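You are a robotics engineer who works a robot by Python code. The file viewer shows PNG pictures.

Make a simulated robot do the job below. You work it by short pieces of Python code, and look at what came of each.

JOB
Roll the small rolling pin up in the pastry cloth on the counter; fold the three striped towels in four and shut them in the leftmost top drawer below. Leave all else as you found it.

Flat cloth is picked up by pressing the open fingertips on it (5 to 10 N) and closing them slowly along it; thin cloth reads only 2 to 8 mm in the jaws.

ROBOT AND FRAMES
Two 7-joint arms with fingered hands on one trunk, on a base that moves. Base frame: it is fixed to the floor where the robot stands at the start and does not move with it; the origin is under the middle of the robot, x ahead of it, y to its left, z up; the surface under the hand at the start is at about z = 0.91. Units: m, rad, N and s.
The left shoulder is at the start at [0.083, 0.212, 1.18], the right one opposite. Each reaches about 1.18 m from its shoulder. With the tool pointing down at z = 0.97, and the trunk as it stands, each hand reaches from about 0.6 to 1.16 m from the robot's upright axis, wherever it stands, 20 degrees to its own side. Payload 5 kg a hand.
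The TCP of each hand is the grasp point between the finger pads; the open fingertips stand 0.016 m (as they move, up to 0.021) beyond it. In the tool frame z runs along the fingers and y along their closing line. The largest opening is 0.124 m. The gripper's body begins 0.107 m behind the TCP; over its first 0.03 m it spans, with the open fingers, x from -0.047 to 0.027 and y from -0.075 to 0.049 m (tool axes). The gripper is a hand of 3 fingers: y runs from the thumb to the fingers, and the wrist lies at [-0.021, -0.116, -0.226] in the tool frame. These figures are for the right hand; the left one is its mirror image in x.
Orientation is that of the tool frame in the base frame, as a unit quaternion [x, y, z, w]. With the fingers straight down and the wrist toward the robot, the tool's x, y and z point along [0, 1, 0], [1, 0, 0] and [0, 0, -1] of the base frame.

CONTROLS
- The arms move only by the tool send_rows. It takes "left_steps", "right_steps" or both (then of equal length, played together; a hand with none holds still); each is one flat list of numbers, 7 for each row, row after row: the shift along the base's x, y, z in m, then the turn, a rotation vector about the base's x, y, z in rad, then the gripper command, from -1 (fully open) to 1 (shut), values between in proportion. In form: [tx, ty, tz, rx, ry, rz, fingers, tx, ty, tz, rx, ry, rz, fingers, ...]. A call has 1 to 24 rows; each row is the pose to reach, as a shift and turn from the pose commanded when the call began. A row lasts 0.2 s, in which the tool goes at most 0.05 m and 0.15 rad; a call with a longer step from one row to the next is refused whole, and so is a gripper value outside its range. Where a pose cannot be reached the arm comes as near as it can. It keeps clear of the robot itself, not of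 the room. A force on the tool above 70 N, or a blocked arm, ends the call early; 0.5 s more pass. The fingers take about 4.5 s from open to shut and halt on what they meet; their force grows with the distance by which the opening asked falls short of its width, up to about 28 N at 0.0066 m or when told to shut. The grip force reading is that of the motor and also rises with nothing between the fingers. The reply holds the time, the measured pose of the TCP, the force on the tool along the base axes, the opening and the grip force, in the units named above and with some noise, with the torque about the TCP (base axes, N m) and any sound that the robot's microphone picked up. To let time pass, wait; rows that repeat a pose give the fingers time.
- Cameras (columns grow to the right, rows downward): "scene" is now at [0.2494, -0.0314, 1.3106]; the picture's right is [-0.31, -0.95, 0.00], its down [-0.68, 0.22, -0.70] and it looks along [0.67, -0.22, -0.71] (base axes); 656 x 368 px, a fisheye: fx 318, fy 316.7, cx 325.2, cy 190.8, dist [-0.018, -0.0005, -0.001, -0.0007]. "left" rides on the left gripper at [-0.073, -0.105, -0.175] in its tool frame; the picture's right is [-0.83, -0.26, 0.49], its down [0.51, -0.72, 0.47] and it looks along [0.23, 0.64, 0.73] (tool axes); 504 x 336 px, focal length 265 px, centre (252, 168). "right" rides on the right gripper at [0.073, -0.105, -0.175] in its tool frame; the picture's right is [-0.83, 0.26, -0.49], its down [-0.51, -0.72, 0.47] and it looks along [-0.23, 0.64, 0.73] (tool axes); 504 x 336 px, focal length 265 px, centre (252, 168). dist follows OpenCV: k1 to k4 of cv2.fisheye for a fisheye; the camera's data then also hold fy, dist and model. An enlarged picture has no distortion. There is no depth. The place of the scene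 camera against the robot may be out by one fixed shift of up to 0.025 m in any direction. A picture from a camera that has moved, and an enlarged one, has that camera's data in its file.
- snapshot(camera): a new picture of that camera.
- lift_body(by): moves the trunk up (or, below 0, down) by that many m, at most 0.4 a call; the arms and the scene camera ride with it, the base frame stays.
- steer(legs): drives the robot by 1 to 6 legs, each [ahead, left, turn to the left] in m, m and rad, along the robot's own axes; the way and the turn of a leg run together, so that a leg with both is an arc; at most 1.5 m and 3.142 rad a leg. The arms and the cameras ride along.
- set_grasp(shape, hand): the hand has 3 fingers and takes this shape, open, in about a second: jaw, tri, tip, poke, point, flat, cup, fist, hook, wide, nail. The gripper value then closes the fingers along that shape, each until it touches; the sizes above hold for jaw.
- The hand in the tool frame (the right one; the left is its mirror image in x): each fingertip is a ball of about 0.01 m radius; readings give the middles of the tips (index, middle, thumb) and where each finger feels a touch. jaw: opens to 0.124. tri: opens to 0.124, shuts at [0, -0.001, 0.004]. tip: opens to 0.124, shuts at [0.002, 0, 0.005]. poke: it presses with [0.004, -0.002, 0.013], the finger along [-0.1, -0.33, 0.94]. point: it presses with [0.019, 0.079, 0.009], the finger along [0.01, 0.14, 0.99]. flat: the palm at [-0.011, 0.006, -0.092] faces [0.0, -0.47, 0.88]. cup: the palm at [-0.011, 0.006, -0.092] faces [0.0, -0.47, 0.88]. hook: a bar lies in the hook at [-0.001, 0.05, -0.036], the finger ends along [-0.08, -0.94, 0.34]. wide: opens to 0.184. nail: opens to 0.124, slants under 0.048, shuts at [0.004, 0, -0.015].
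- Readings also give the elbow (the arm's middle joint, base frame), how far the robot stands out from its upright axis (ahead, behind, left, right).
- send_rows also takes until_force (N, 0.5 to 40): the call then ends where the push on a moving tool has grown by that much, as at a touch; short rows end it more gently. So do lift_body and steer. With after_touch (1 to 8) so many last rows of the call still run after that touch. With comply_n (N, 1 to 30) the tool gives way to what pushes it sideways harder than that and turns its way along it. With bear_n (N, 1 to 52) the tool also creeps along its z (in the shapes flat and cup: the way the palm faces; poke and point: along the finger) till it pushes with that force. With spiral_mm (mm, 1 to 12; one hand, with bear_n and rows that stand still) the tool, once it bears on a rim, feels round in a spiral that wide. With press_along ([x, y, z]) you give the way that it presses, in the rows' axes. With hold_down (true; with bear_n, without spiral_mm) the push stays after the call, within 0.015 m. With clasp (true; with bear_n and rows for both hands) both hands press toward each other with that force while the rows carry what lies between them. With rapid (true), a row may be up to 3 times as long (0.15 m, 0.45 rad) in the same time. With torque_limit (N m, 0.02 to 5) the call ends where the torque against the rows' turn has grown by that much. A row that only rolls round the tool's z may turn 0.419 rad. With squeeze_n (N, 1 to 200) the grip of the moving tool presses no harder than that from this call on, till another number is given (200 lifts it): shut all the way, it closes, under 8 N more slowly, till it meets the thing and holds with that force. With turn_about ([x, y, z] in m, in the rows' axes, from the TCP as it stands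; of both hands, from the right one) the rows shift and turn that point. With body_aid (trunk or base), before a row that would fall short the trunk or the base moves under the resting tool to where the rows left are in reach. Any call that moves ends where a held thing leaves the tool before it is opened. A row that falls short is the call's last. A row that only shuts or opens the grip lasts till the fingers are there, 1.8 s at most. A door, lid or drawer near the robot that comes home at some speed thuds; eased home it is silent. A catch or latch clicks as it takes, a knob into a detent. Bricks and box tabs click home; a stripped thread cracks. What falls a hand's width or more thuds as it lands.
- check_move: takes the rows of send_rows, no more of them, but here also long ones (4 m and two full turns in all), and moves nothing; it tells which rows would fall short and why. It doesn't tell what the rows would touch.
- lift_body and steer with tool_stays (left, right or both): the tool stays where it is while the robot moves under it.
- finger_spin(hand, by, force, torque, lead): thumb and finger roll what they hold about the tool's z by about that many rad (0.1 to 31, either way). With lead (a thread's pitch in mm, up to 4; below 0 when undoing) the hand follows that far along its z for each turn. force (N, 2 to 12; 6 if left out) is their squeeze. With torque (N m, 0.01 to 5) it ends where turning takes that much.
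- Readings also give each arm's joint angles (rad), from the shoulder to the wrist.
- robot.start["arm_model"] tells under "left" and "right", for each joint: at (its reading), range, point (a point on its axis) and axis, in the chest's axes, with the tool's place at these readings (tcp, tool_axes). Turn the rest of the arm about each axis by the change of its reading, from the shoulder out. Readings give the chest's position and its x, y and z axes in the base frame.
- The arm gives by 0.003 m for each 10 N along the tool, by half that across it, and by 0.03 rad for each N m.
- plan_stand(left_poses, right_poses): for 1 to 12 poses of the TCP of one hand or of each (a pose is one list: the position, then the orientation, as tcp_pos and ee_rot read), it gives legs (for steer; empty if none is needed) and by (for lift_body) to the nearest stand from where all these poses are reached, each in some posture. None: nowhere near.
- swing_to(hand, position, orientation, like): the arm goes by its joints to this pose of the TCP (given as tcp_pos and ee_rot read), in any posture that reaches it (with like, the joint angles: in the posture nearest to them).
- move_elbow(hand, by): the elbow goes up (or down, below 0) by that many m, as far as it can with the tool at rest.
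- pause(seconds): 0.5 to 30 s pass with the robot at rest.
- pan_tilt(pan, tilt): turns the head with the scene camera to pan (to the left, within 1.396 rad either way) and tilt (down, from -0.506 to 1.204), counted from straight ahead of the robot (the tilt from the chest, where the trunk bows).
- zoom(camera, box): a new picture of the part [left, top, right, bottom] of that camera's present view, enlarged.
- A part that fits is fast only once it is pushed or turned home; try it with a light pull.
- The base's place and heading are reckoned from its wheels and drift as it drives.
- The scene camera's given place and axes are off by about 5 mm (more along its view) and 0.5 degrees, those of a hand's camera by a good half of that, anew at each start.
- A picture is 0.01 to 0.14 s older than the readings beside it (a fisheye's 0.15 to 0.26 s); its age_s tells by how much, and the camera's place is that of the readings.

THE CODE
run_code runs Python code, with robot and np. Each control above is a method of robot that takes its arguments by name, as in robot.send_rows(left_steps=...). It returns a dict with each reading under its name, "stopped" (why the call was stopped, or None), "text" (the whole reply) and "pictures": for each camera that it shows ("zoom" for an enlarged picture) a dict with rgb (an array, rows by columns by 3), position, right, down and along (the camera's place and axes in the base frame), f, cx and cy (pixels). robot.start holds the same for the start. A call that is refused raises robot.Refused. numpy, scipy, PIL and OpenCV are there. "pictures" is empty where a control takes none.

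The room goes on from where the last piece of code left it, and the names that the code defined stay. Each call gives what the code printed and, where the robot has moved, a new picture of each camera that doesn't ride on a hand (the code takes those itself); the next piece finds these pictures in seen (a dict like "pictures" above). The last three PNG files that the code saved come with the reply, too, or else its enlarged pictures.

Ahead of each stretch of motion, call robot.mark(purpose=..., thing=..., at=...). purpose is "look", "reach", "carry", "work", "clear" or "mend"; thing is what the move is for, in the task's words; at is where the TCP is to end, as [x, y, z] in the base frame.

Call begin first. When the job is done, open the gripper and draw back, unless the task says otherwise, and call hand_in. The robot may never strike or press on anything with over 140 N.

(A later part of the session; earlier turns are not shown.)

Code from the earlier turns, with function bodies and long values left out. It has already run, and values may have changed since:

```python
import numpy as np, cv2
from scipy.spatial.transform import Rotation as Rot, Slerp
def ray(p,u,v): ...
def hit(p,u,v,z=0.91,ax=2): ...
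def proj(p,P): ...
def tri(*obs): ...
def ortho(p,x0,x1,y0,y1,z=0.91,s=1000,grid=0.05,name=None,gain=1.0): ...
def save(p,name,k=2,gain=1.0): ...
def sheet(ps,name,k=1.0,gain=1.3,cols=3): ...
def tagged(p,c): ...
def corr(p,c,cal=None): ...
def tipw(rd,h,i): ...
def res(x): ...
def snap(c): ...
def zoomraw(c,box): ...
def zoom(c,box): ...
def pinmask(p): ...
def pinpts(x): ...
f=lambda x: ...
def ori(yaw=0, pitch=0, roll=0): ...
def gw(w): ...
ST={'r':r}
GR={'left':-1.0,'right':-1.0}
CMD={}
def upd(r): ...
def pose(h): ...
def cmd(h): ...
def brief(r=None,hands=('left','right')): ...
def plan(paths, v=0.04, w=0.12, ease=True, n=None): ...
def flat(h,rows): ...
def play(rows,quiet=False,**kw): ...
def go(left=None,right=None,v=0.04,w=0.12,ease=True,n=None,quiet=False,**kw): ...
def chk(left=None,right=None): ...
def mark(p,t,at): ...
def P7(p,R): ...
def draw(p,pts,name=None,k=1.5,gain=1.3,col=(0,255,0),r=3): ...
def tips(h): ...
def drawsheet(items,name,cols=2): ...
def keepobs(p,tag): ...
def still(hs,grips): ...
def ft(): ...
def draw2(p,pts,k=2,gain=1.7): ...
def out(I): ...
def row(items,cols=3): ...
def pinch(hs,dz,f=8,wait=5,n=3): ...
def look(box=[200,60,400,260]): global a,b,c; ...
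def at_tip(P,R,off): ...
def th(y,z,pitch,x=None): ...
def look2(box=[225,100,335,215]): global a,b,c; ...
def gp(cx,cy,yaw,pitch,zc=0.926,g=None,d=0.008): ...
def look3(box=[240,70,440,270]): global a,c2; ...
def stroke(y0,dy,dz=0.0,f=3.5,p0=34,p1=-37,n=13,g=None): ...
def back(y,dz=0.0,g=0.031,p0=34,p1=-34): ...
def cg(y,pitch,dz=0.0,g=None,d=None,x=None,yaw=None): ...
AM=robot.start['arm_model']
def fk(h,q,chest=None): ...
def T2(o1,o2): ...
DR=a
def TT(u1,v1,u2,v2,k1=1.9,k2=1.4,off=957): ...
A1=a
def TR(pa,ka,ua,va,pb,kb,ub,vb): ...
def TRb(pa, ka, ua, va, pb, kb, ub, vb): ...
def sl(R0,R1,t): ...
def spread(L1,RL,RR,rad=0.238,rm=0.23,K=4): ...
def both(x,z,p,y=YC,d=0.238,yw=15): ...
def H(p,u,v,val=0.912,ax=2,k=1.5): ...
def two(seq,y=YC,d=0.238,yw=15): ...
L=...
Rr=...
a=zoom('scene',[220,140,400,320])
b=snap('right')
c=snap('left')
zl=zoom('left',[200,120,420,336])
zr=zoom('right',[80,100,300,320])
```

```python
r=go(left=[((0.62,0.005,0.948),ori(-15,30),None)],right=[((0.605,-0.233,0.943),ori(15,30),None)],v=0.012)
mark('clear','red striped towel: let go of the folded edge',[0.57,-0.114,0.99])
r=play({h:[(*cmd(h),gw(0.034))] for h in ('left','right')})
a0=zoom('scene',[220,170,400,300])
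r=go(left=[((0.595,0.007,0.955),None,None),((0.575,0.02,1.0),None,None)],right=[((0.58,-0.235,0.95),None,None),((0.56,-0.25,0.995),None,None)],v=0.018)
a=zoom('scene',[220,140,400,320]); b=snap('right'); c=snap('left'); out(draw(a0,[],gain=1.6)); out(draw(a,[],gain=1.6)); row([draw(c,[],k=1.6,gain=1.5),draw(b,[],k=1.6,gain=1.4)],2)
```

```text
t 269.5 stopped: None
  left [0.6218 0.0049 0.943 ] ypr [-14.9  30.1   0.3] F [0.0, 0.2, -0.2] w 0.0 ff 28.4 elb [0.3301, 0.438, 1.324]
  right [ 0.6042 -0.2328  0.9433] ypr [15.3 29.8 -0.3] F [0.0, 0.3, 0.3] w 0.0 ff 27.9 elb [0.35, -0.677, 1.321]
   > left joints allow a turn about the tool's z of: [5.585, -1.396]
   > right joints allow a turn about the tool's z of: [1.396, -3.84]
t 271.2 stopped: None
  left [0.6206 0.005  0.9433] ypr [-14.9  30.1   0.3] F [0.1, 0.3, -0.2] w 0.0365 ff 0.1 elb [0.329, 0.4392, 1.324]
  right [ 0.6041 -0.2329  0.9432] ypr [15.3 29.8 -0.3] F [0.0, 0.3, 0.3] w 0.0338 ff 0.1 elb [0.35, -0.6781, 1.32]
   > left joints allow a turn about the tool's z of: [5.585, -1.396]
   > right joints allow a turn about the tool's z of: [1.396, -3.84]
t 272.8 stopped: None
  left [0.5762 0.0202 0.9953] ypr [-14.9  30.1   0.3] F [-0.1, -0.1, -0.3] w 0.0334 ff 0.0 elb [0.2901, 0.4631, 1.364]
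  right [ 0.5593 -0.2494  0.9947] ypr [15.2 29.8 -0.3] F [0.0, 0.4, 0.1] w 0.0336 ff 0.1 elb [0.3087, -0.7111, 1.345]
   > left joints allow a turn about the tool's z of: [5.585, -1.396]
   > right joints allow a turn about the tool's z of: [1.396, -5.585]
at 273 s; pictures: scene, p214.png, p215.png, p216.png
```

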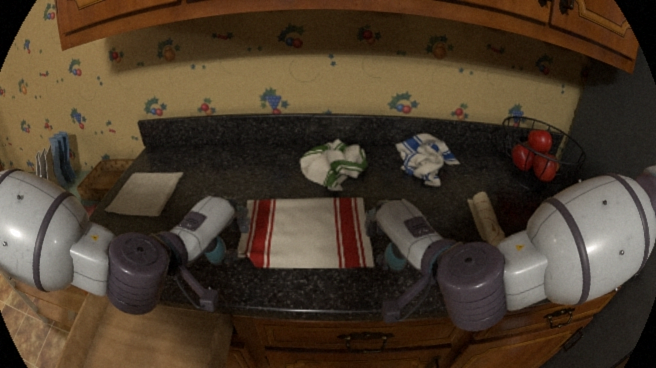

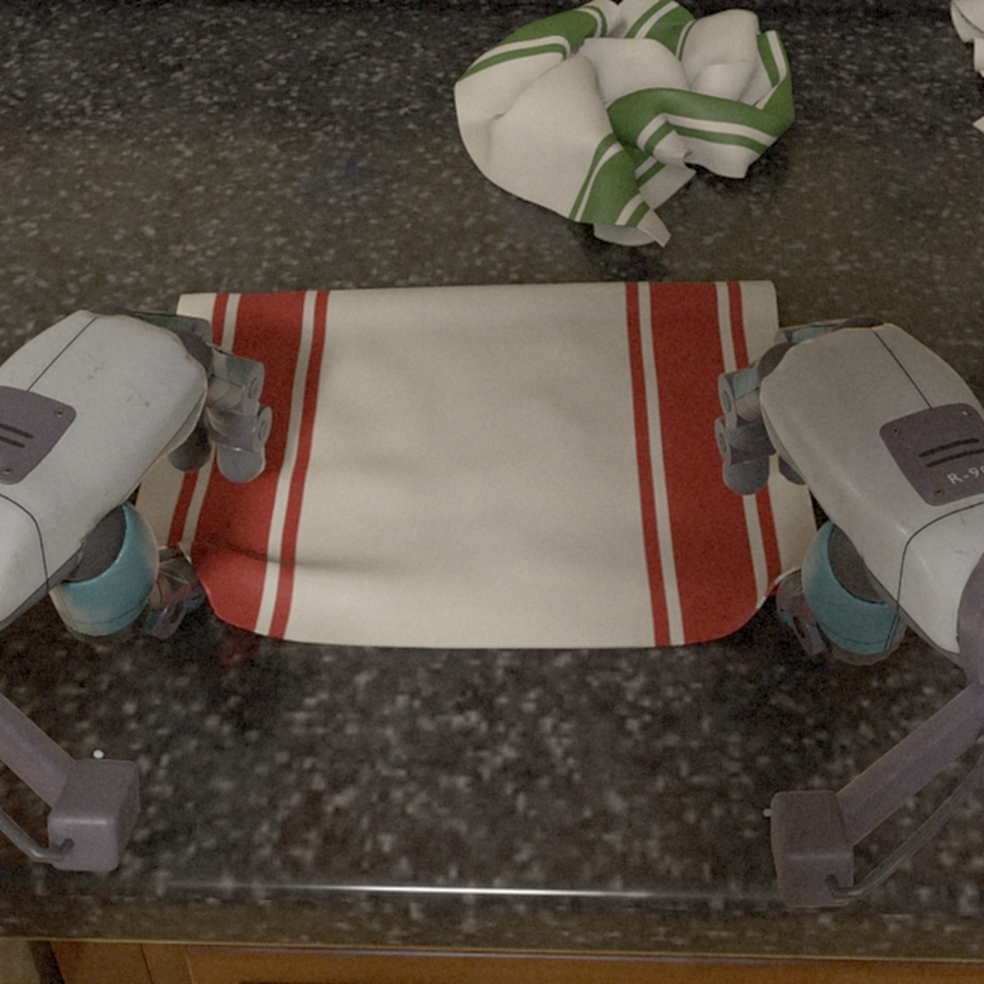

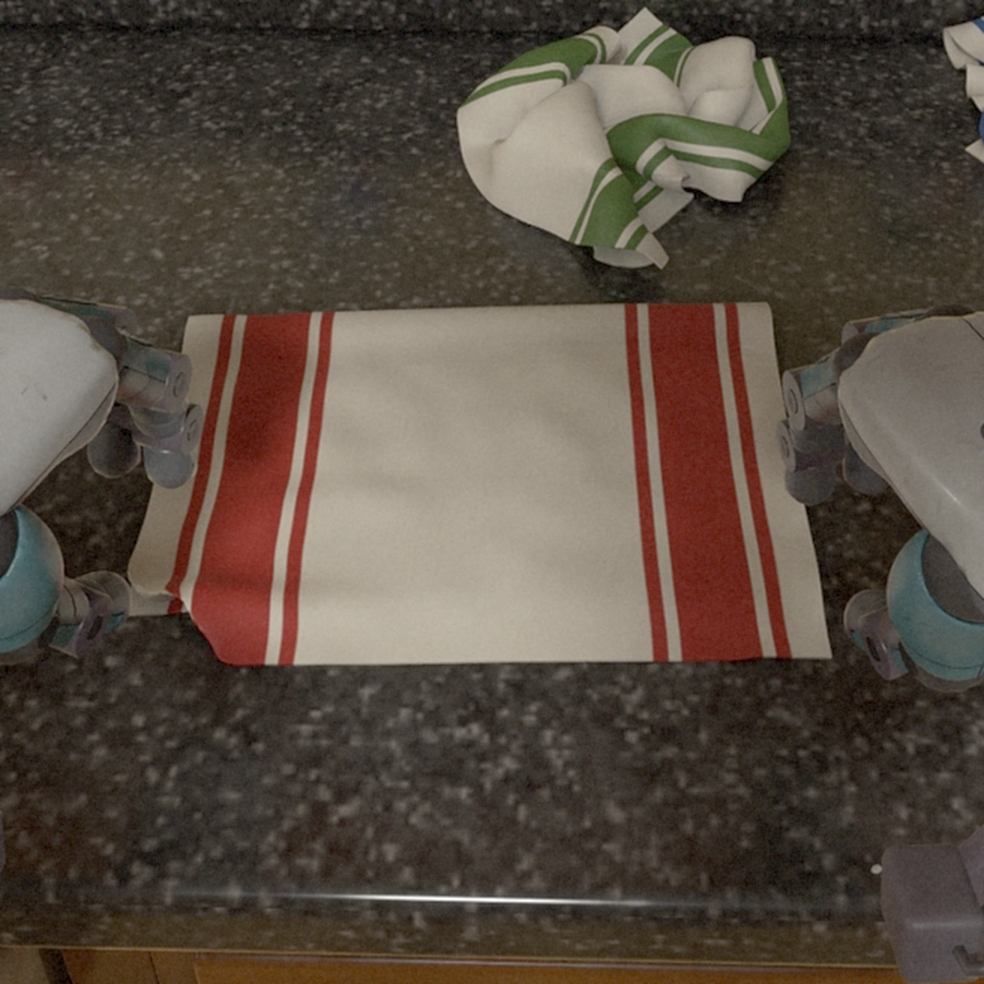

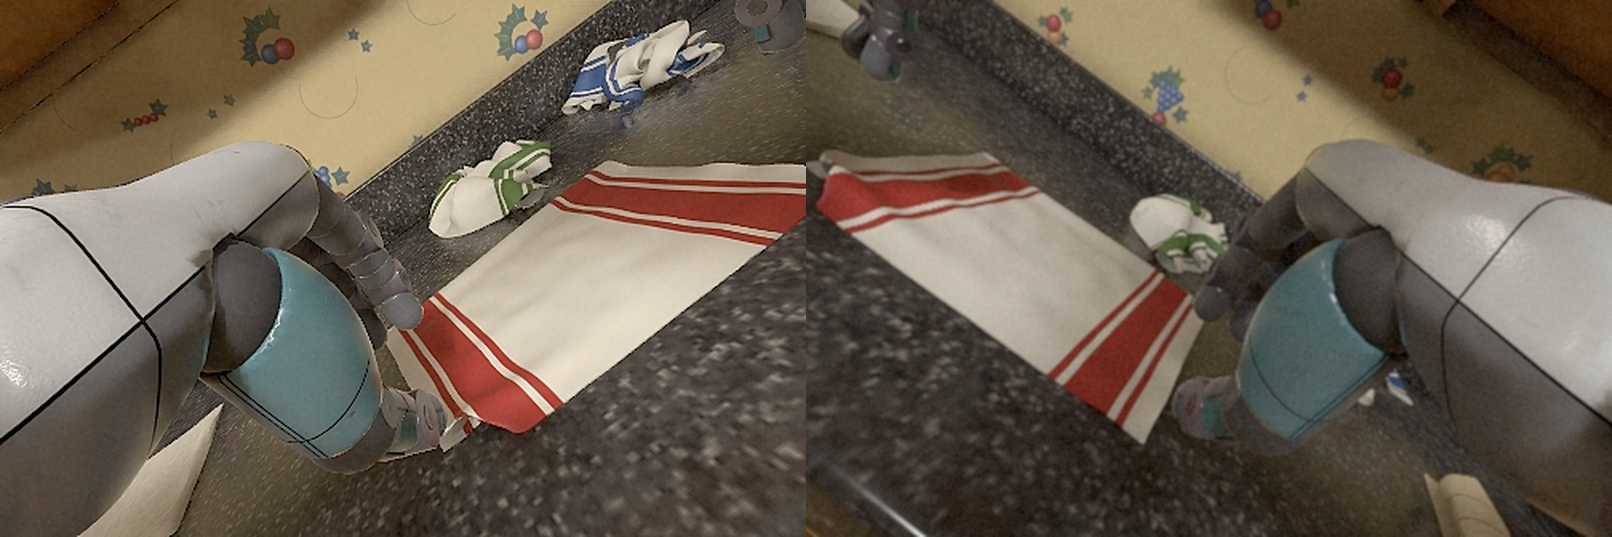

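```python
for nm,u,v,z in [('FL',187,316,0.916),('FR',768,302,0.916),('NR',831,658,0.911),('Nmid',480,662,0.911),('NL lower',128,614,0.911),('Lmid',158,480,0.914),('Rmid',800,480,0.914),('stripe in L near',294,665,0.911),('stripe in R near',653,661,0.911),('stripe in L far',333,312,0.916),('stripe in R far',625,304,0.916)]:
    print(nm,H(a,u,v,z))
ys=-0.10
for yw in (90,80,70):
    print(yw); chk(left=[((0.70,-0.02,1.02),ori(-yw/2,15),None),((0.775,ys,0.99),ori(-yw,2),None),((0.775,ys,0.93),ori(-yw,2),None),((0.775,ys,1.12),ori(-yw,2),None)],right=[((0.60,-0.19,1.02),ori(yw/2,15),None),((0.635,ys,0.99),ori(yw,2),None),((0.635,ys,0.93),ori(yw,2),None),((0.635,ys,1.12),ori(yw,2),None)])
out(draw(DR,[],k=1.3,gain=1.4))
```

```text
FL [0.7968 0.0521 0.916 ]
FR [ 0.8076 -0.2453  0.916 ]
NR [ 0.5839 -0.2472  0.911 ]
Nmid [ 0.5827 -0.1042  0.911 ]
NL lower [0.6083 0.0432 0.911 ]
Lmid [0.6829 0.0448 0.914 ]
Rmid [ 0.6817 -0.2464  0.914 ]
stripe in L near [ 0.5817 -0.0292  0.911 ]
stripe in R near [ 0.5828 -0.1745  0.911 ]
stripe in L far [ 0.7998 -0.0216  0.916 ]
stripe in R far [ 0.8061 -0.1712  0.916 ]
90
left hand would fall short: row 2, 3, 4 (row 2: joint 1, 2 at its end (1 is at the shoulder); short by 0.014 m and 0.087 rad; another posture of the arm reaches the last pose; with body_aid the robot looks for a place from which the rows are in reach)
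right hand would fall short: row 2 (row 2: joint 2 at its end (1 is at the shoulder); short by 0.066 m and 0.524 rad; another posture of the arm reaches the last pose; with body_aid the robot looks for a place from which the rows are in reach)
left fingertips at the last pose, as now bent (base frame): [[0.767, -0.127, 1.111], [0.791, -0.127, 1.111], [0.775, -0.072, 1.11]]
right fingertips at the last pose, as now bent (base frame): [[0.625, -0.073, 1.116], [0.649, -0.073, 1.116], [0.635, -0.128, 1.116]]
80
left hand would fall short: row 2, 3, 4 (row 2: joint 1, 2 at its end (1 is at the shoulder); short by 0.006 m and 0.035 rad; another posture of the arm reaches the last pose; with body_aid the robot looks for a place from which the rows are in reach)
left fingertips at the last pose, as now bent (base frame): [[0.772, -0.128, 1.111], [0.796, -0.124, 1.111], [0.771, -0.073, 1.11]]
right fingertips at the last pose, as now bent (base frame): [[0.63, -0.072, 1.116], [0.654, -0.076, 1.116], [0.63, -0.127, 1.116]]
70
left hand would fall short: row 2, 3 (row 2: joint 2 at its end (1 is at the shoulder); short by 0.085 m and 0.489 rad; another posture of the arm reaches the last pose; with body_aid the robot looks for a place from which the rows are in reach)
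left fingertips at the last pose, as now bent (base frame): [[0.777, -0.128, 1.111], [0.8, -0.12, 1.111], [0.766, -0.074, 1.11]]
right fingertips at the last pose, as now bent (base frame): [[0.635, -0.071, 1.116], [0.658, -0.08, 1.116], [0.625, -0.126, 1.116]]
at 273 s; pictures: scene, p217.png
```

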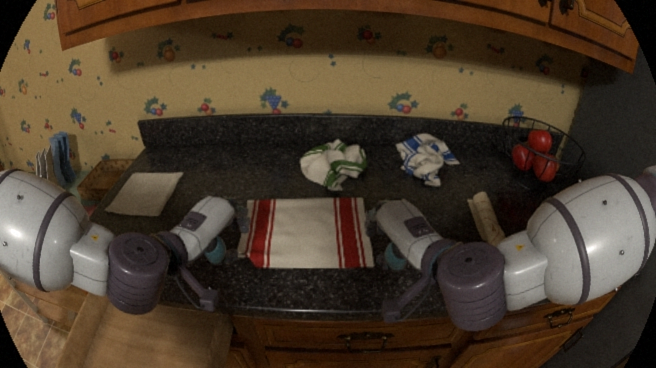

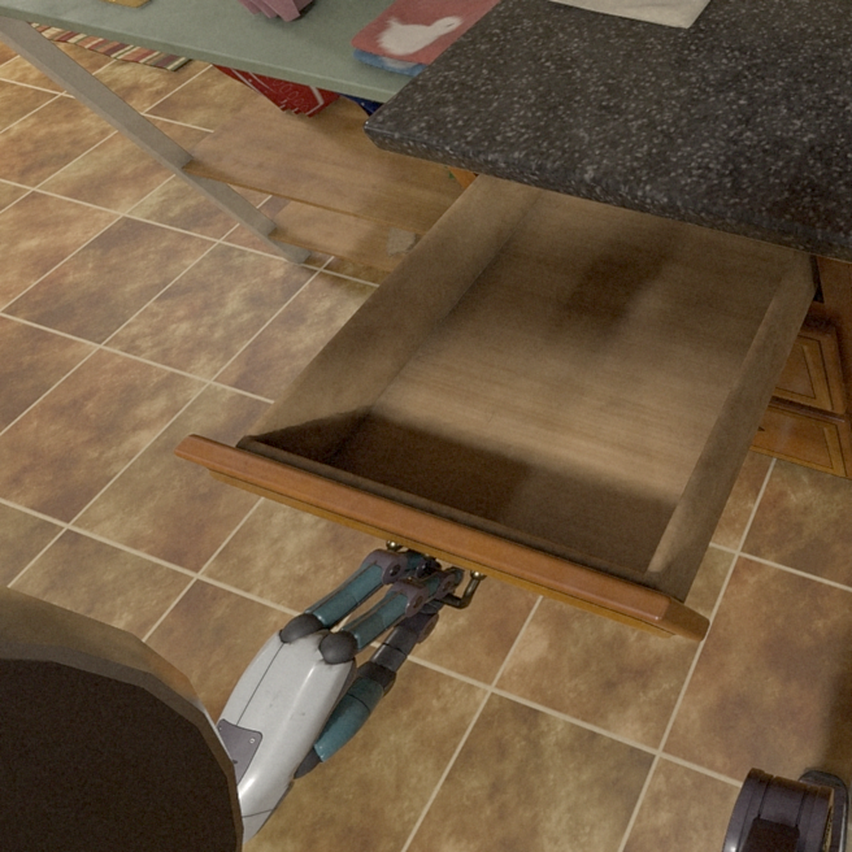

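```python
print([np.round(x,2).tolist() for x in AM['left']['range']]); print([np.round(x,2).tolist() for x in AM['right']['range']])
print(ST['r']['left_joint angles'],ST['r']['right_joint angles'])
def dense(paths,v=0.045,w=0.14):
    rows=plan(paths,v,w,False); return rows
def chk2(left=None,right=None,show=True):
    paths={h:wp for h,wp in (('left',left),('right',right)) if wp}
    rows=plan(paths,0.045,0.14,False); N=len(next(iter(rows.values()))); idx=np.unique(np.round(np.linspace(0,N-1,min(N,24))).astype(int))
    r=robot.check_move(**{h+'_steps':flat(h,[rr[i] for i in idx]) for h,rr in rows.items()})
    t=[ln for ln in r['text'].split('\n') if 'fingertips' not in ln]
    if show: print(len(idx),'rows:',' | '.join(x[:200] for x in t))
    return 'every row' in r['text']
for yw,ro in ((90,15),(80,12),(80,20),(70,12),(70,20),(60,10)):
    RL=ori(-yw,2,ro); RR=ori(yw,2,-ro)
    print(yw,ro,end=' '); chk2(left=[((0.70,-0.02,1.02),sl(cmd('left')[1],RL,.6),None),((0.775,ys,0.99),RL,None),((0.775,ys,0.93),RL,None),((0.775,ys,1.12),RL,None)],right=[((0.60,-0.19,1.02),sl(cmd('right')[1],RR,.6),None),((0.635,ys,0.99),RR,None),((0.635,ys,0.93),RR,None),((0.635,ys,1.12),RR,None)])
```

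```text
[[-1.15, 2.97], [-0.4, 2.57], [-2.57, 2.57], [0.03, 2.51], [-2.86, 2.86], [-2.01, 2.01], [-3.0, 3.0]]
[[-1.15, 2.97], [-0.4, 2.57], [-2.57, 2.57], [0.03, 2.51], [-2.86, 2.86], [-2.01, 2.01], [-3.0, 3.0]]
[-0.775, 2.173, 0.688, 2.423, -0.103, -1.047, 1.962] [-0.864, 2.208, 0.787, 2.456, -0.073, -1.131, 1.922]
90 15 24 rows: every row is in reach
80 12 24 rows: every row is in reach
80 20 24 rows: every row is in reach
70 12 24 rows: every row is in reach
70 20 24 rows: every row is in reach
60 10 24 rows: every row is in reach
at 273 s; pictures: scene
```

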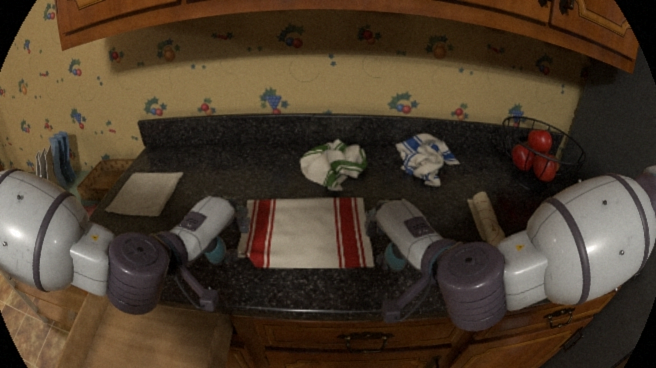

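```python
for ro in (6,8,10,12):
    RL=ori(-86,3,ro); RR=ori(84,3,-ro)
    PL=np.array([0.773,-0.097,0.945]); PR=np.array([0.637,-0.106,0.94]); g=gw(0.045)
    L=[((0.71,-0.03,1.015),sl(cmd('left')[1],RL,.6),g),(PL+[0,0.002,0.035],RL,g),(PL,RL,g)]
    Rr=[((0.60,-0.18,1.01),sl(cmd('right')[1],RR,.6),g),(PR+[0,-0.002,0.035],RR,g),(PR,RR,g)]
    print(ro,end=' ')
    if chk2(left=L+[(PL-[0,0,0.015],RL,g),(PL+[-0.02,0,0.17],RL,g)],right=Rr+[(PR-[0,0,0.015],RR,g),(PR+[-0.02,0,0.17],RR,g)]): break
mark('reach','red striped towel: its middle line, for the second fold',PL.tolist())
r=go(left=L,right=Rr,v=0.035)
a=zoom('scene',[220,140,400,320]); b=snap('right'); c=snap('left'); out(draw(a,[],gain=1.6)); row([draw(c,[],k=1.6,gain=1.5),draw(b,[],k=1.6,gain=1.4)],2)
```

```text
6 24 rows: left hand would fall short: row 17, 18, 19, 20 (row 17: joint 1, 2 at its end (1 is at the shoulder); short by 0.04 m and 0.0 rad; another posture of the arm reaches the last pose; with body_aid the r
8 24 rows: left hand would fall short: row 17, 18 (row 17: joint 1, 2 at its end (1 is at the shoulder); short by 0.018 m and 0.0 rad; another posture of the arm reaches the last pose; with body_aid the robot lo
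10 24 rows: every row is in reach
t 277.3 stopped: None
  left [ 0.7735 -0.0964  0.9407] ypr [-86.1   2.9  10.4] F [0.1, 0.3, -0.5] w 0.0429 ff 0.0 elb [0.43, 0.316, 1.28]
  right [ 0.6374 -0.1055  0.9401] ypr [ 84.2   3.  -10. ] F [-0.2, 0.1, 0.1] w 0.0439 ff 0.1 elb [0.419, -0.5789, 1.3592]
   > left joints allow a turn about the tool's z of: [0.0, -0.349]
   > right joints allow a turn about the tool's z of: [0.0, -0.524]
at 277 s; pictures: scene, p218.png, p219.png
```

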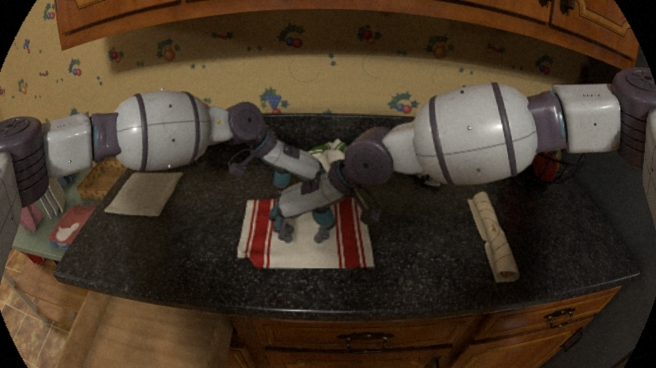

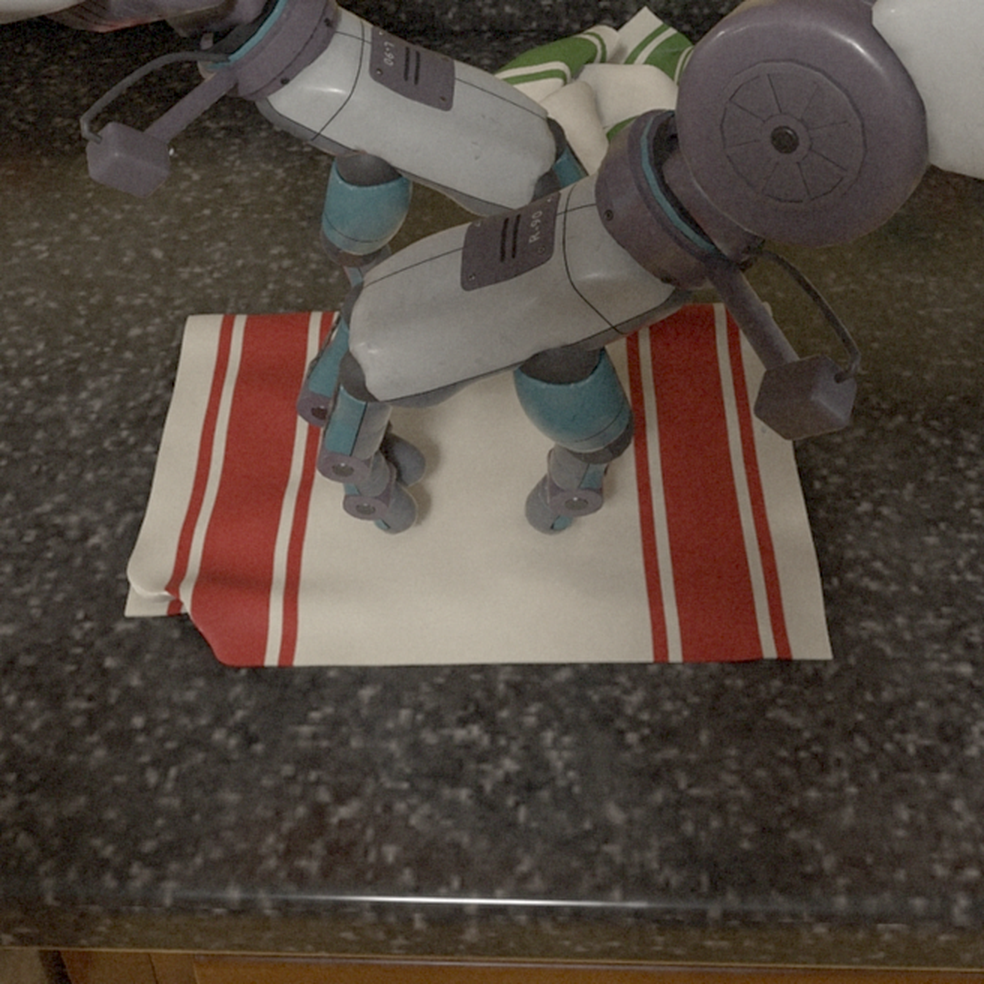

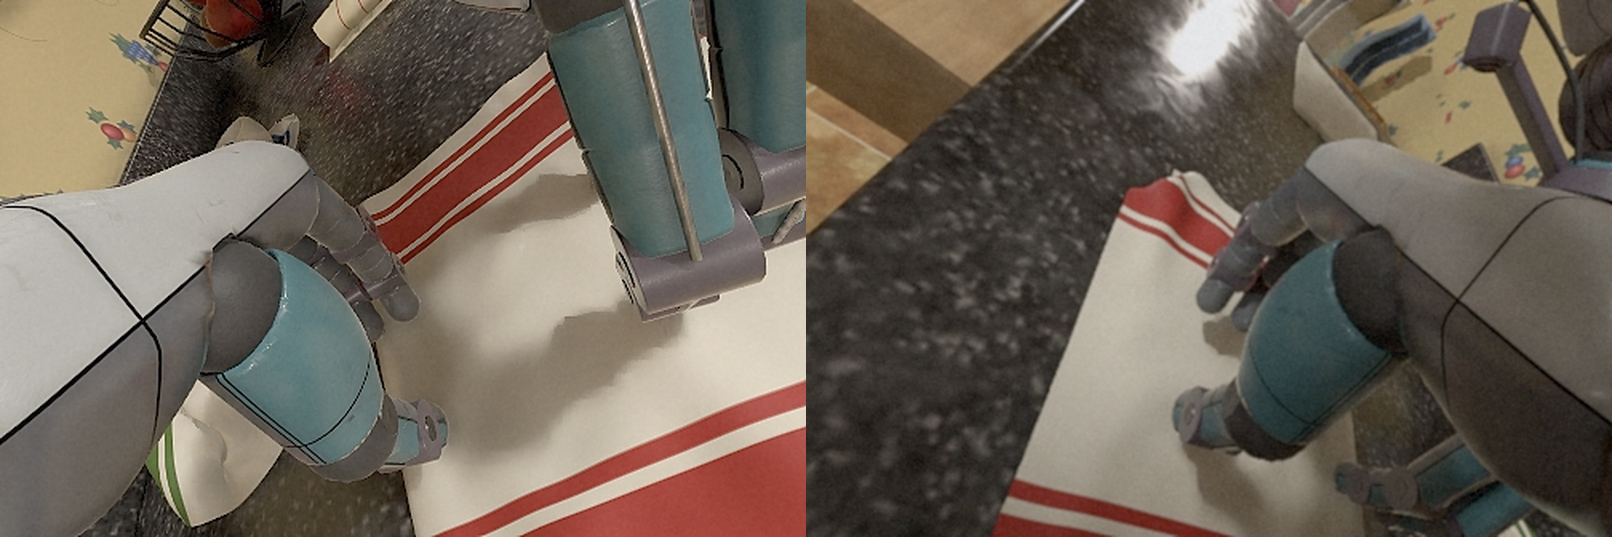

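```python
mark('work','red striped towel: pinch the middle line and lift, so it folds a second time',[0.76,-0.097,1.10])
r=pinch(['left','right'],{'left':0.009,'right':0.012})
a0=zoom('scene',[220,140,400,320])
pl,_=cmd('left'); pr,_=cmd('right')
r=go(left=[(np.r_[pl[:2],0.985],None,None)],right=[(np.r_[pr[:2],0.98],None,None)],v=0.015)
a=zoom('scene',[220,140,400,320]); b=snap('right'); c=snap('left'); out(draw(a0,[],gain=1.6)); out(draw(a,[],gain=1.6)); row([draw(c,[],k=1.6,gain=1.5),draw(b,[],k=1.6,gain=1.4)],2)
```

```text
t 278.2 stopped: None
  left [ 0.7726 -0.0969  0.9317] ypr [-86.    2.6  10.5] F [-0.4, 0.1, 6.6] w 0.0435 ff 0.1 elb [0.4308, 0.3141, 1.277]
  right [ 0.6368 -0.1054  0.9241] ypr [ 84.2   3.  -10. ] F [-0.3, 0.0, 3.5] w 0.0443 ff 0.1 elb [0.4229, -0.5751, 1.3512]
   > left_touch: [-, -, [-0.0036, -0.0368, 0.0156]]
   > left hand out of reach, approached as far as the arm can: row 2 (row 2: joint 1, 2 at its end (1 is at the shoulder); short by 0.002 m and 0.0 rad)
   > right_touch: [-, -, [0.0042, -0.0364, 0.0158]]
   > left joints allow a turn about the tool's z of: [0.0, -0.349]
   > right joints allow a turn about the tool's z of: [0.0, -0.349]
t 279.7 stopped: None
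  left [ 0.7747 -0.0974  0.9801] ypr [-86.1   2.9  10.4] F [0.2, 0.1, -0.5] w 0.0063 ff 0.1 elb [0.4291, 0.3161, 1.3112]
  right [ 0.6379 -0.1059  0.9784] ypr [ 84.2   3.2 -10. ] F [-0.1, 0.1, -0.1] w 0.0 ff 0.1 elb [0.4111, -0.59, 1.3679]
   > left joints allow a turn about the tool's z of: [0.0, -0.349]
   > right joints allow a turn about the tool's z of: [0.0, -0.524]
at 280 s; pictures: scene, p220.png, p221.png, p222.png
```

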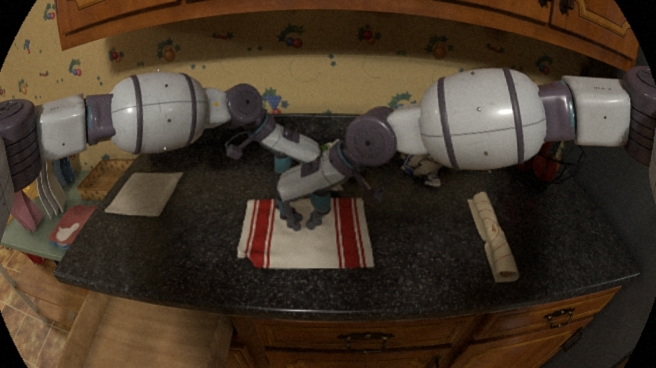

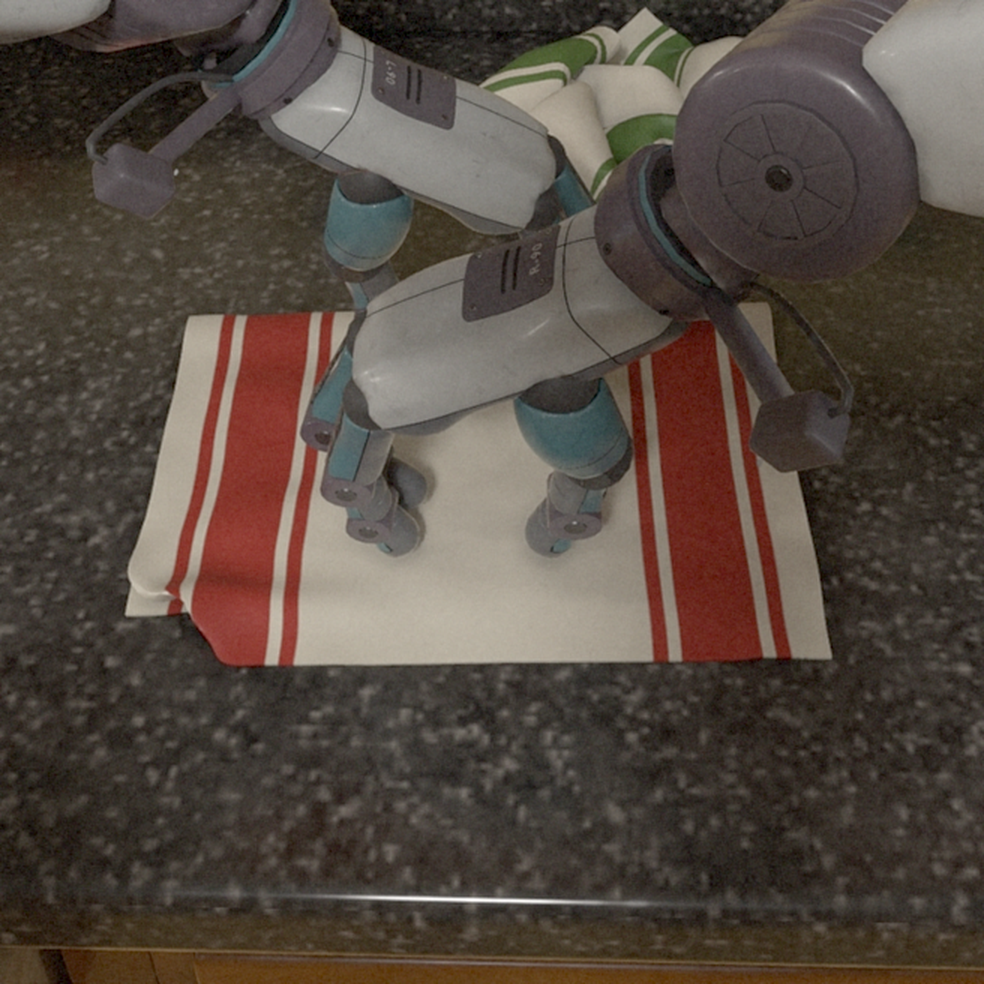

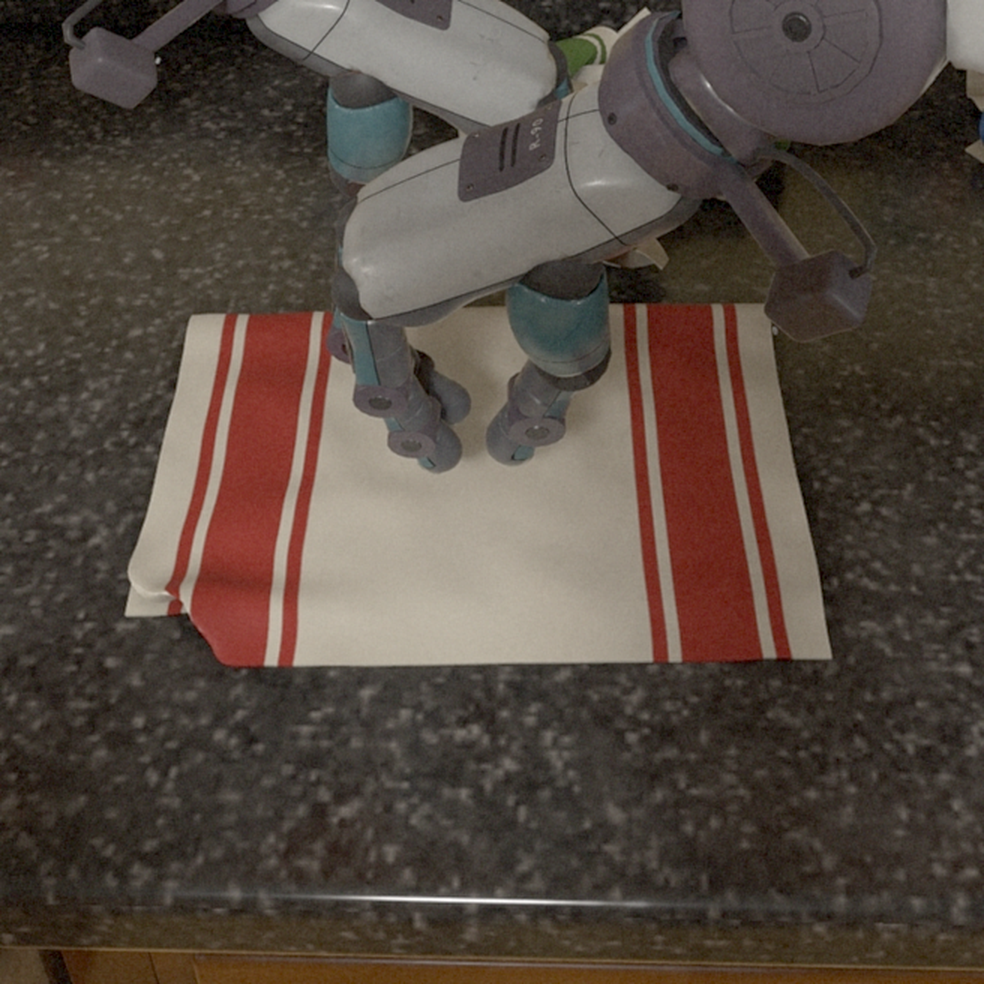

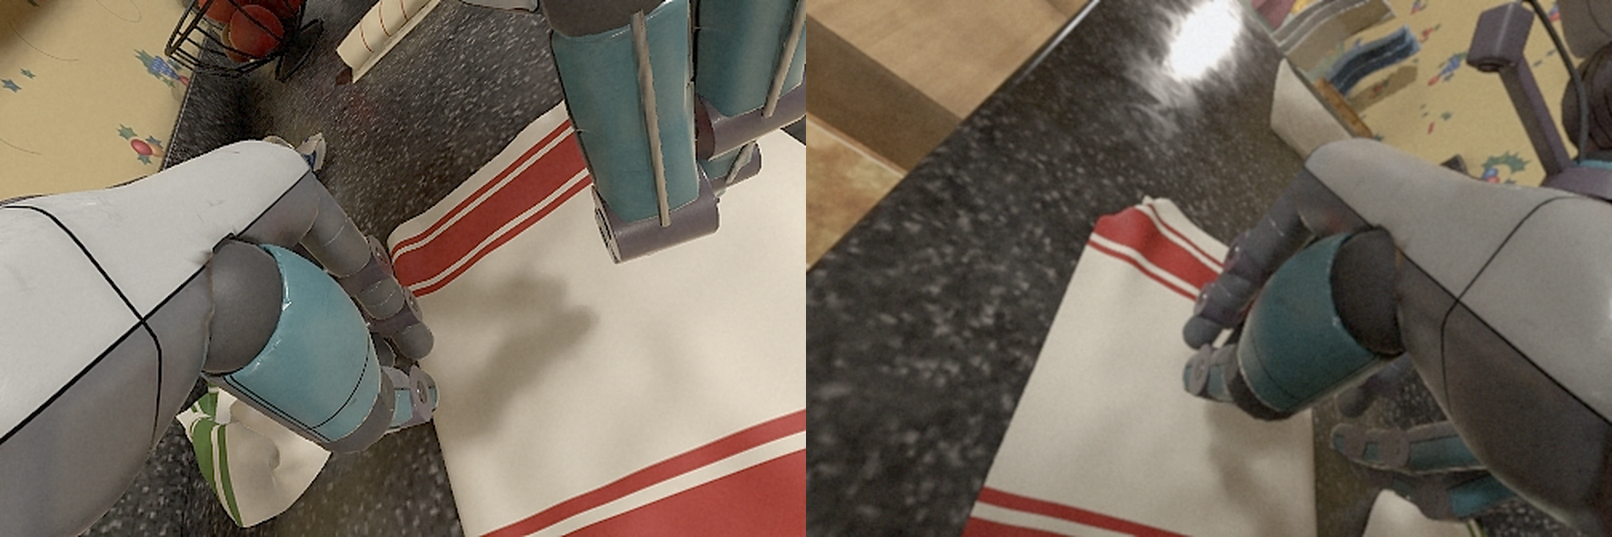

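```python
def play(rows,quiet=False,**kw):
    N=len(next(iter(rows.values()))); nch=int(np.ceil(N/24)); sz=int(np.ceil(N/nch))
    for i in range(0,N,sz):
        ch={h:rr[i:i+sz] for h,rr in rows.items()}
        r=upd(robot.send_rows(**{h+'_steps':flat(h,rr) for h,rr in ch.items()},**kw))
        short='out of reach' in r['text']; r['bad']=bool(r['stopped']) or short
        for h,rr in ch.items():
            if not (r['bad'] and rr[-1][2]>0.9 and GR[h]<0.9 and r[h+'_gripper_width']>0.015): GR[h]=rr[-1][2]
            off=np.linalg.norm(np.array(r[h+'_tcp_pos'])-rr[-1][0]); offr=(pose(h)[1]*rr[-1][1].inv()).magnitude()
            if r['bad'] or 'bear_n' in kw or 'comply_n' in kw or off>0.007 or offr>0.05: CMD.pop(h,None)
            else: CMD[h]=(rr[-1][0],rr[-1][1])
        if r['bad']: break
    if not quiet or r['bad']: brief(r,list(rows))
    return r
from scipy.optimize import least_squares
LIM=np.array(AM['left']['range'])
def ik(h,P,R,q0,chest=None,wm=0.0):
    def f(q):
        pts,Rm=fk(h,q,chest); e=np.r_[(pts[-1]-P)*1.0,0.3*(Rot.from_matrix(Rm)*R.inv()).as_rotvec()]
        return np.r_[e,0.002*(q-q0)]
    s=least_squares(f,np.clip(q0,LIM[:,0]+1e-3,LIM[:,1]-1e-3),bounds=(LIM[:,0],LIM[:,1])); return s.x,np.linalg.norm(s.fun[:6])
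print(ST['r']['left_joint angles'],ST['r']['right_joint angles'])
for yl,ro in ((-86,14),(-86,18),(-78,14),(-78,18),(-72,14)):
    RL=ori(yl,4,ro); PL=np.array([0.77,-0.097,0.945])
    print(yl,ro,end=' ')
    chk2(left=[(PL,RL,g),(PL+[0.015,-0.01,-0.035],RL,g)])
```

```text
[-1.063, 2.56, 1.236, 1.429, -0.974, 0.702, 2.133] [-0.906, 2.534, 1.052, 1.847, 1.838, -0.454, -0.478]
-86 14 2 rows: left hand would fall short: row 2 (row 2: joint 1, 2 at its end (1 is at the shoulder); short by 0.017 m and 0.0 rad; another posture of the arm reaches the last pose; with body_aid the robot looks fo
-86 18 2 rows: left hand would fall short: row 2 (row 2: joint 1, 2 at its end (1 is at the shoulder); short by 0.005 m and 0.0 rad; another posture of the arm reaches the last pose; with body_aid the robot looks fo
-78 14 2 rows: left hand would fall short: row 2 (row 2: joint 1, 2 at its end (1 is at the shoulder); short by 0.007 m and 0.0 rad; another posture of the arm reaches the last pose; with body_aid the robot looks fo
-78 18 3 rows: every row is in reach
-72 14 3 rows: every row is in reach
at 280 s; pictures: scene
```

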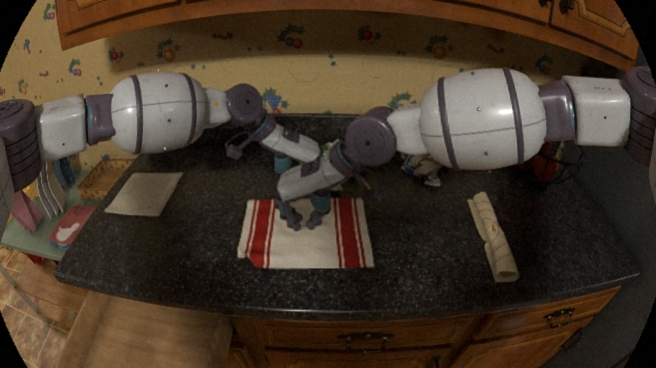

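```python
RL=ori(-77,0.5,14); RR=ori(84,0.5,-10); g=gw(0.045)
PL=np.array([0.771,-0.097,0.944]); PR=np.array([0.632,-0.106,0.935])
ok=chk2(left=[(PL,RL,g),(PL+[0.008,-0.005,-0.03],RL,g)],right=[(PR,RR,g),(PR+[0,0,-0.03],RR,g)])
if ok:
    mark('mend','red striped towel: pinch its middle line again',PL.tolist())
    r=go(left=[(PL+[0,0,0.012],RL,g),(PL,RL,g)],right=[(PR+[0,0,0.012],RR,g),(PR,RR,g)],n=8)
    if abs(r['left_gripper_width']-0.045)>0.005 or abs(r['right_gripper_width']-0.045)>0.005:
        r=play({h:[(*cmd(h),g)]*2 for h in ('left','right')})
    mark('work','red striped towel: pinch the middle line',[0.771,-0.097,0.93])
    r=pinch(['left','right'],{'left':0.008,'right':0.011})
    a=zoom('scene',[220,140,400,320]); b=snap('right'); c=snap('left'); out(draw(a,[],gain=1.6)); row([draw(c,[],k=1.6,gain=1.5),draw(b,[],k=1.6,gain=1.4)],2)
```

```text
2 rows: left hand would fall short: row 2 (row 2: joint 1, 2 at its end (1 is at the shoulder); short by 0.007 m and 0.0 rad; another posture of the arm reaches the last pose; with body_aid the robot looks fo
at 280 s; pictures: scene
```

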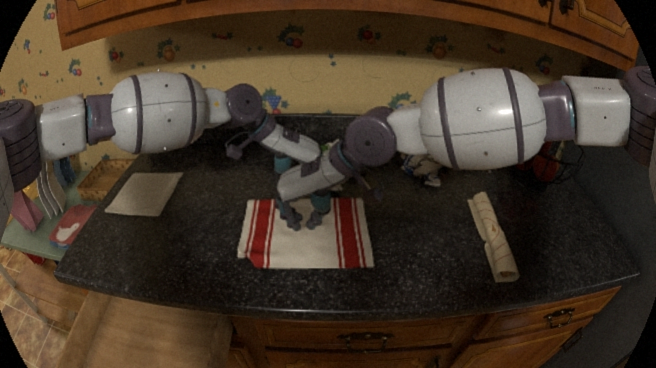

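```python
for yl,ro in ((-76,17),(-73,17),(-70,17),(-70,20)):
    RL=ori(yl,0.5,ro); print(yl,ro,end=' ')
    ok=chk2(left=[(PL,RL,g),(PL+[0.008,-0.005,-0.03],RL,g)],right=[(PR,RR,g),(PR+[0,0,-0.03],RR,g)])
    if ok: break
if ok:
    mark('mend','red striped towel: pinch its middle line again',PL.tolist())
    r=go(left=[(PL+[0,0,0.012],RL,g),(PL,RL,g)],right=[(PR+[0,0,0.012],RR,g),(PR,RR,g)],n=8)
    if abs(r['left_gripper_width']-0.045)>0.005 or abs(r['right_gripper_width']-0.045)>0.005:
        r=play({h:[(*cmd(h),g)]*2 for h in ('left','right')})
    mark('work','red striped towel: pinch the middle line',[0.771,-0.097,0.93])
    r=pinch(['left','right'],{'left':0.008,'right':0.011})
    a=zoom('scene',[220,140,400,320]); b=snap('right'); c=snap('left'); out(draw(a,[],gain=1.6)); row([draw(c,[],k=1.6,gain=1.5),draw(b,[],k=1.6,gain=1.4)],2)
```

```text
-76 17 3 rows: every row is in reach
t 282.0 stopped: None
  left [ 0.7725 -0.0977  0.9396] ypr [-76.    0.8  16.9] F [0.1, 0.0, 0.0] w 0.0431 ff 0.1 elb [0.428, 0.317, 1.3218]
  right [ 0.6333 -0.1064  0.9334] ypr [ 83.7   0.7 -10.1] F [-0.1, 0.1, 0.1] w 0.0418 ff 0.1 elb [0.4211, -0.5789, 1.3469]
   > left joints allow a turn about the tool's z of: [0.175, 0.0]
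   > right joints allow a turn about the tool's z of: [0.0, -0.349]
t 286.3 stopped: None
  left [ 0.7726 -0.0985  0.9335] ypr [-75.8   0.9  16.9] F [-2.2, 0.0, 8.2] w 0.0 ff 28.2 elb [0.429, 0.314, 1.3189]
  right [ 0.6336 -0.105   0.9243] ypr [ 83.7   0.9 -10.3] F [0.2, 0.7, 8.1] w 0.0 ff 28.6 elb [0.4239, -0.5758, 1.3431]
   > left joints allow a turn about the tool's z of: [0.175, 0.0]
   > right joints allow a turn about the tool's z of: [0.0, -0.349]
at 286 s; pictures: scene, p223.png, p224.png
```

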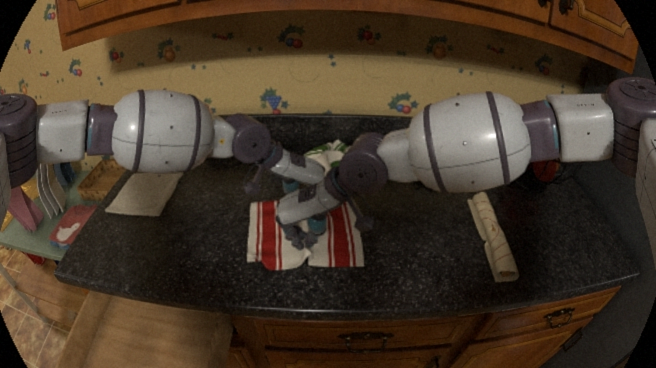

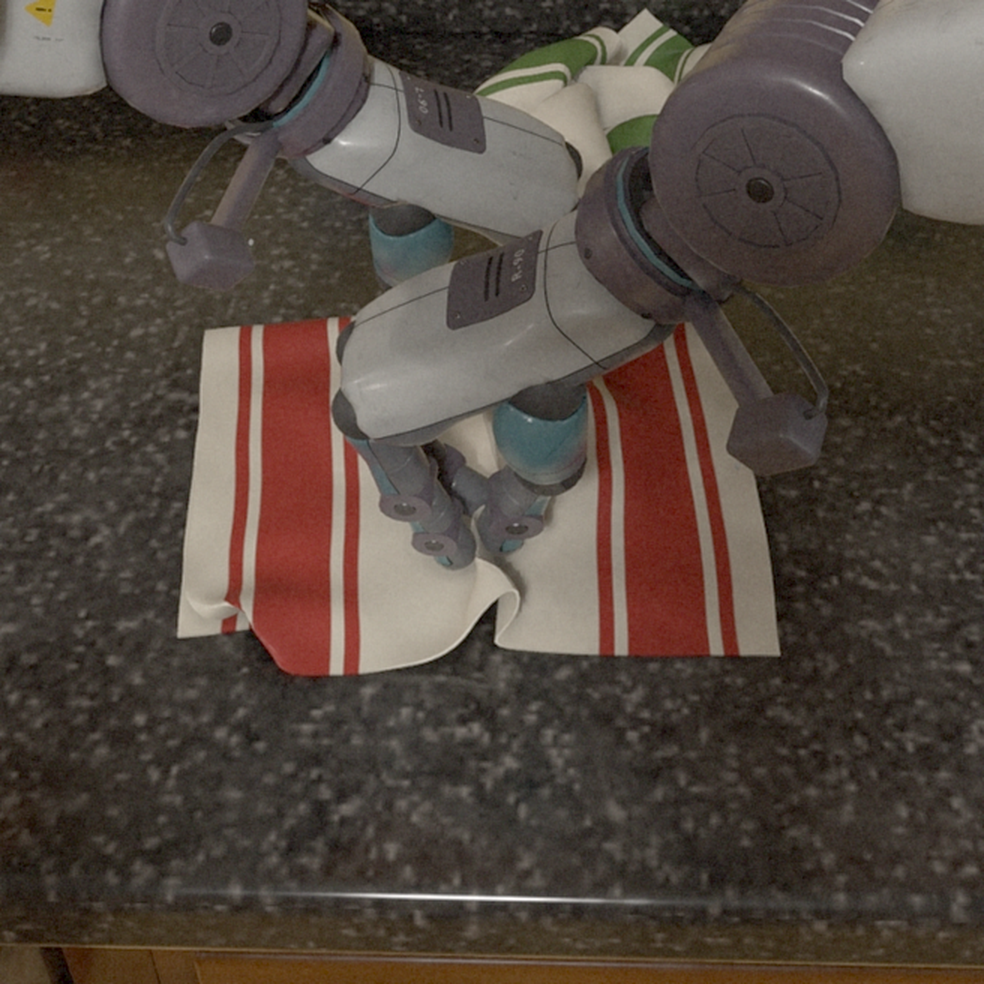

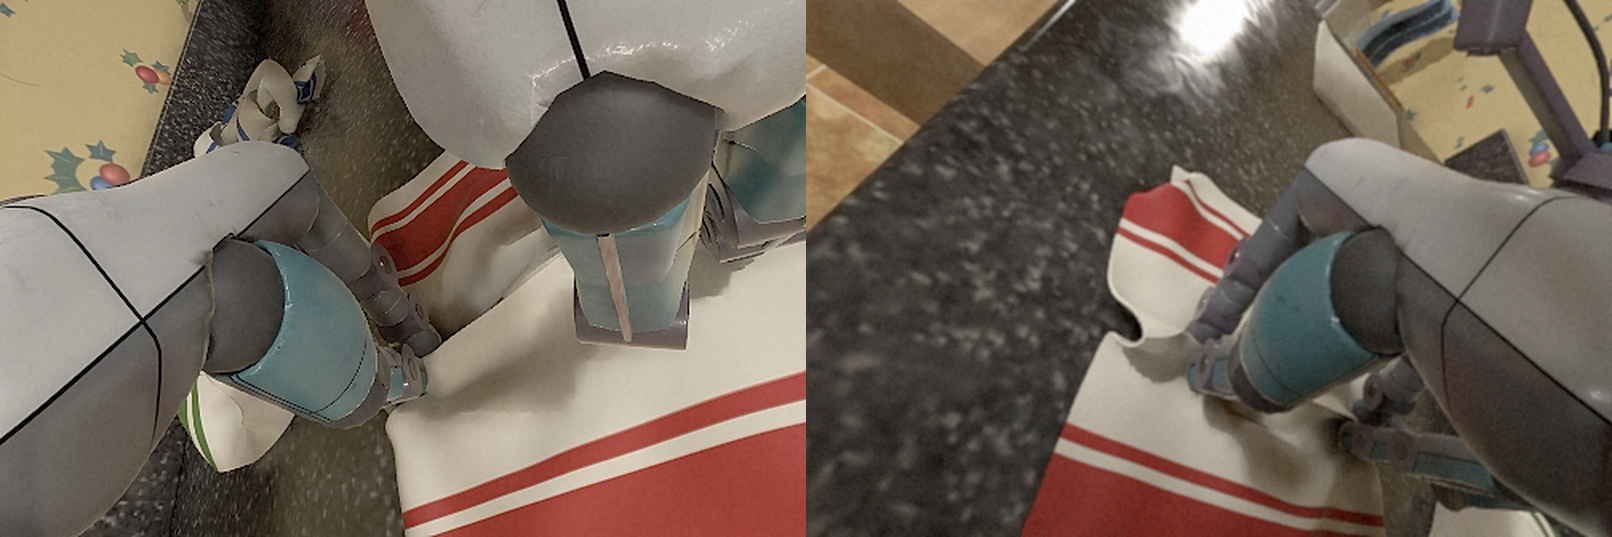

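```python
pl,_=cmd('left'); pr,_=cmd('right')
L=[(pl+[0,0,0.05],None,None),(pl+[-0.005,0,0.16],None,None)]; Rr=[(pr+[0,0,0.052],None,None),(pr+[-0.005,0,0.162],None,None)]
if chk2(left=L,right=Rr):
    mark('work','red striped towel: lift by the middle line so it folds a second time',L[-1][0].tolist())
    r=go(left=L,right=Rr,v=0.02)
    a=zoom('scene',[230,130,390,290]); b=snap('right'); c=snap('left'); out(draw(a,[],gain=1.6)); row([draw(c,[],k=1.6,gain=1.5),draw(b,[],k=1.6,gain=1.4)],2)
```

```text
4 rows: every row is in reach
t 288.8 stopped: None
  left [ 0.7669 -0.098   1.0884] ypr [-76.    0.8  16.8] F [-4.2, -0.7, -0.4] w 0.0 ff 28.1 elb [0.406, 0.333, 1.387]
  right [ 0.6292 -0.1067  1.0813] ypr [ 84.    0.7 -10.2] F [4.0, 0.7, -0.3] w 0.0 ff 27.9 elb [0.392, -0.6001, 1.41]
   > left joints allow a turn about the tool's z of: [0.349, -0.175]
   > right joints allow a turn about the tool's z of: [0.175, -0.524]
at 289 s; pictures: scene, p225.png, p226.png
```

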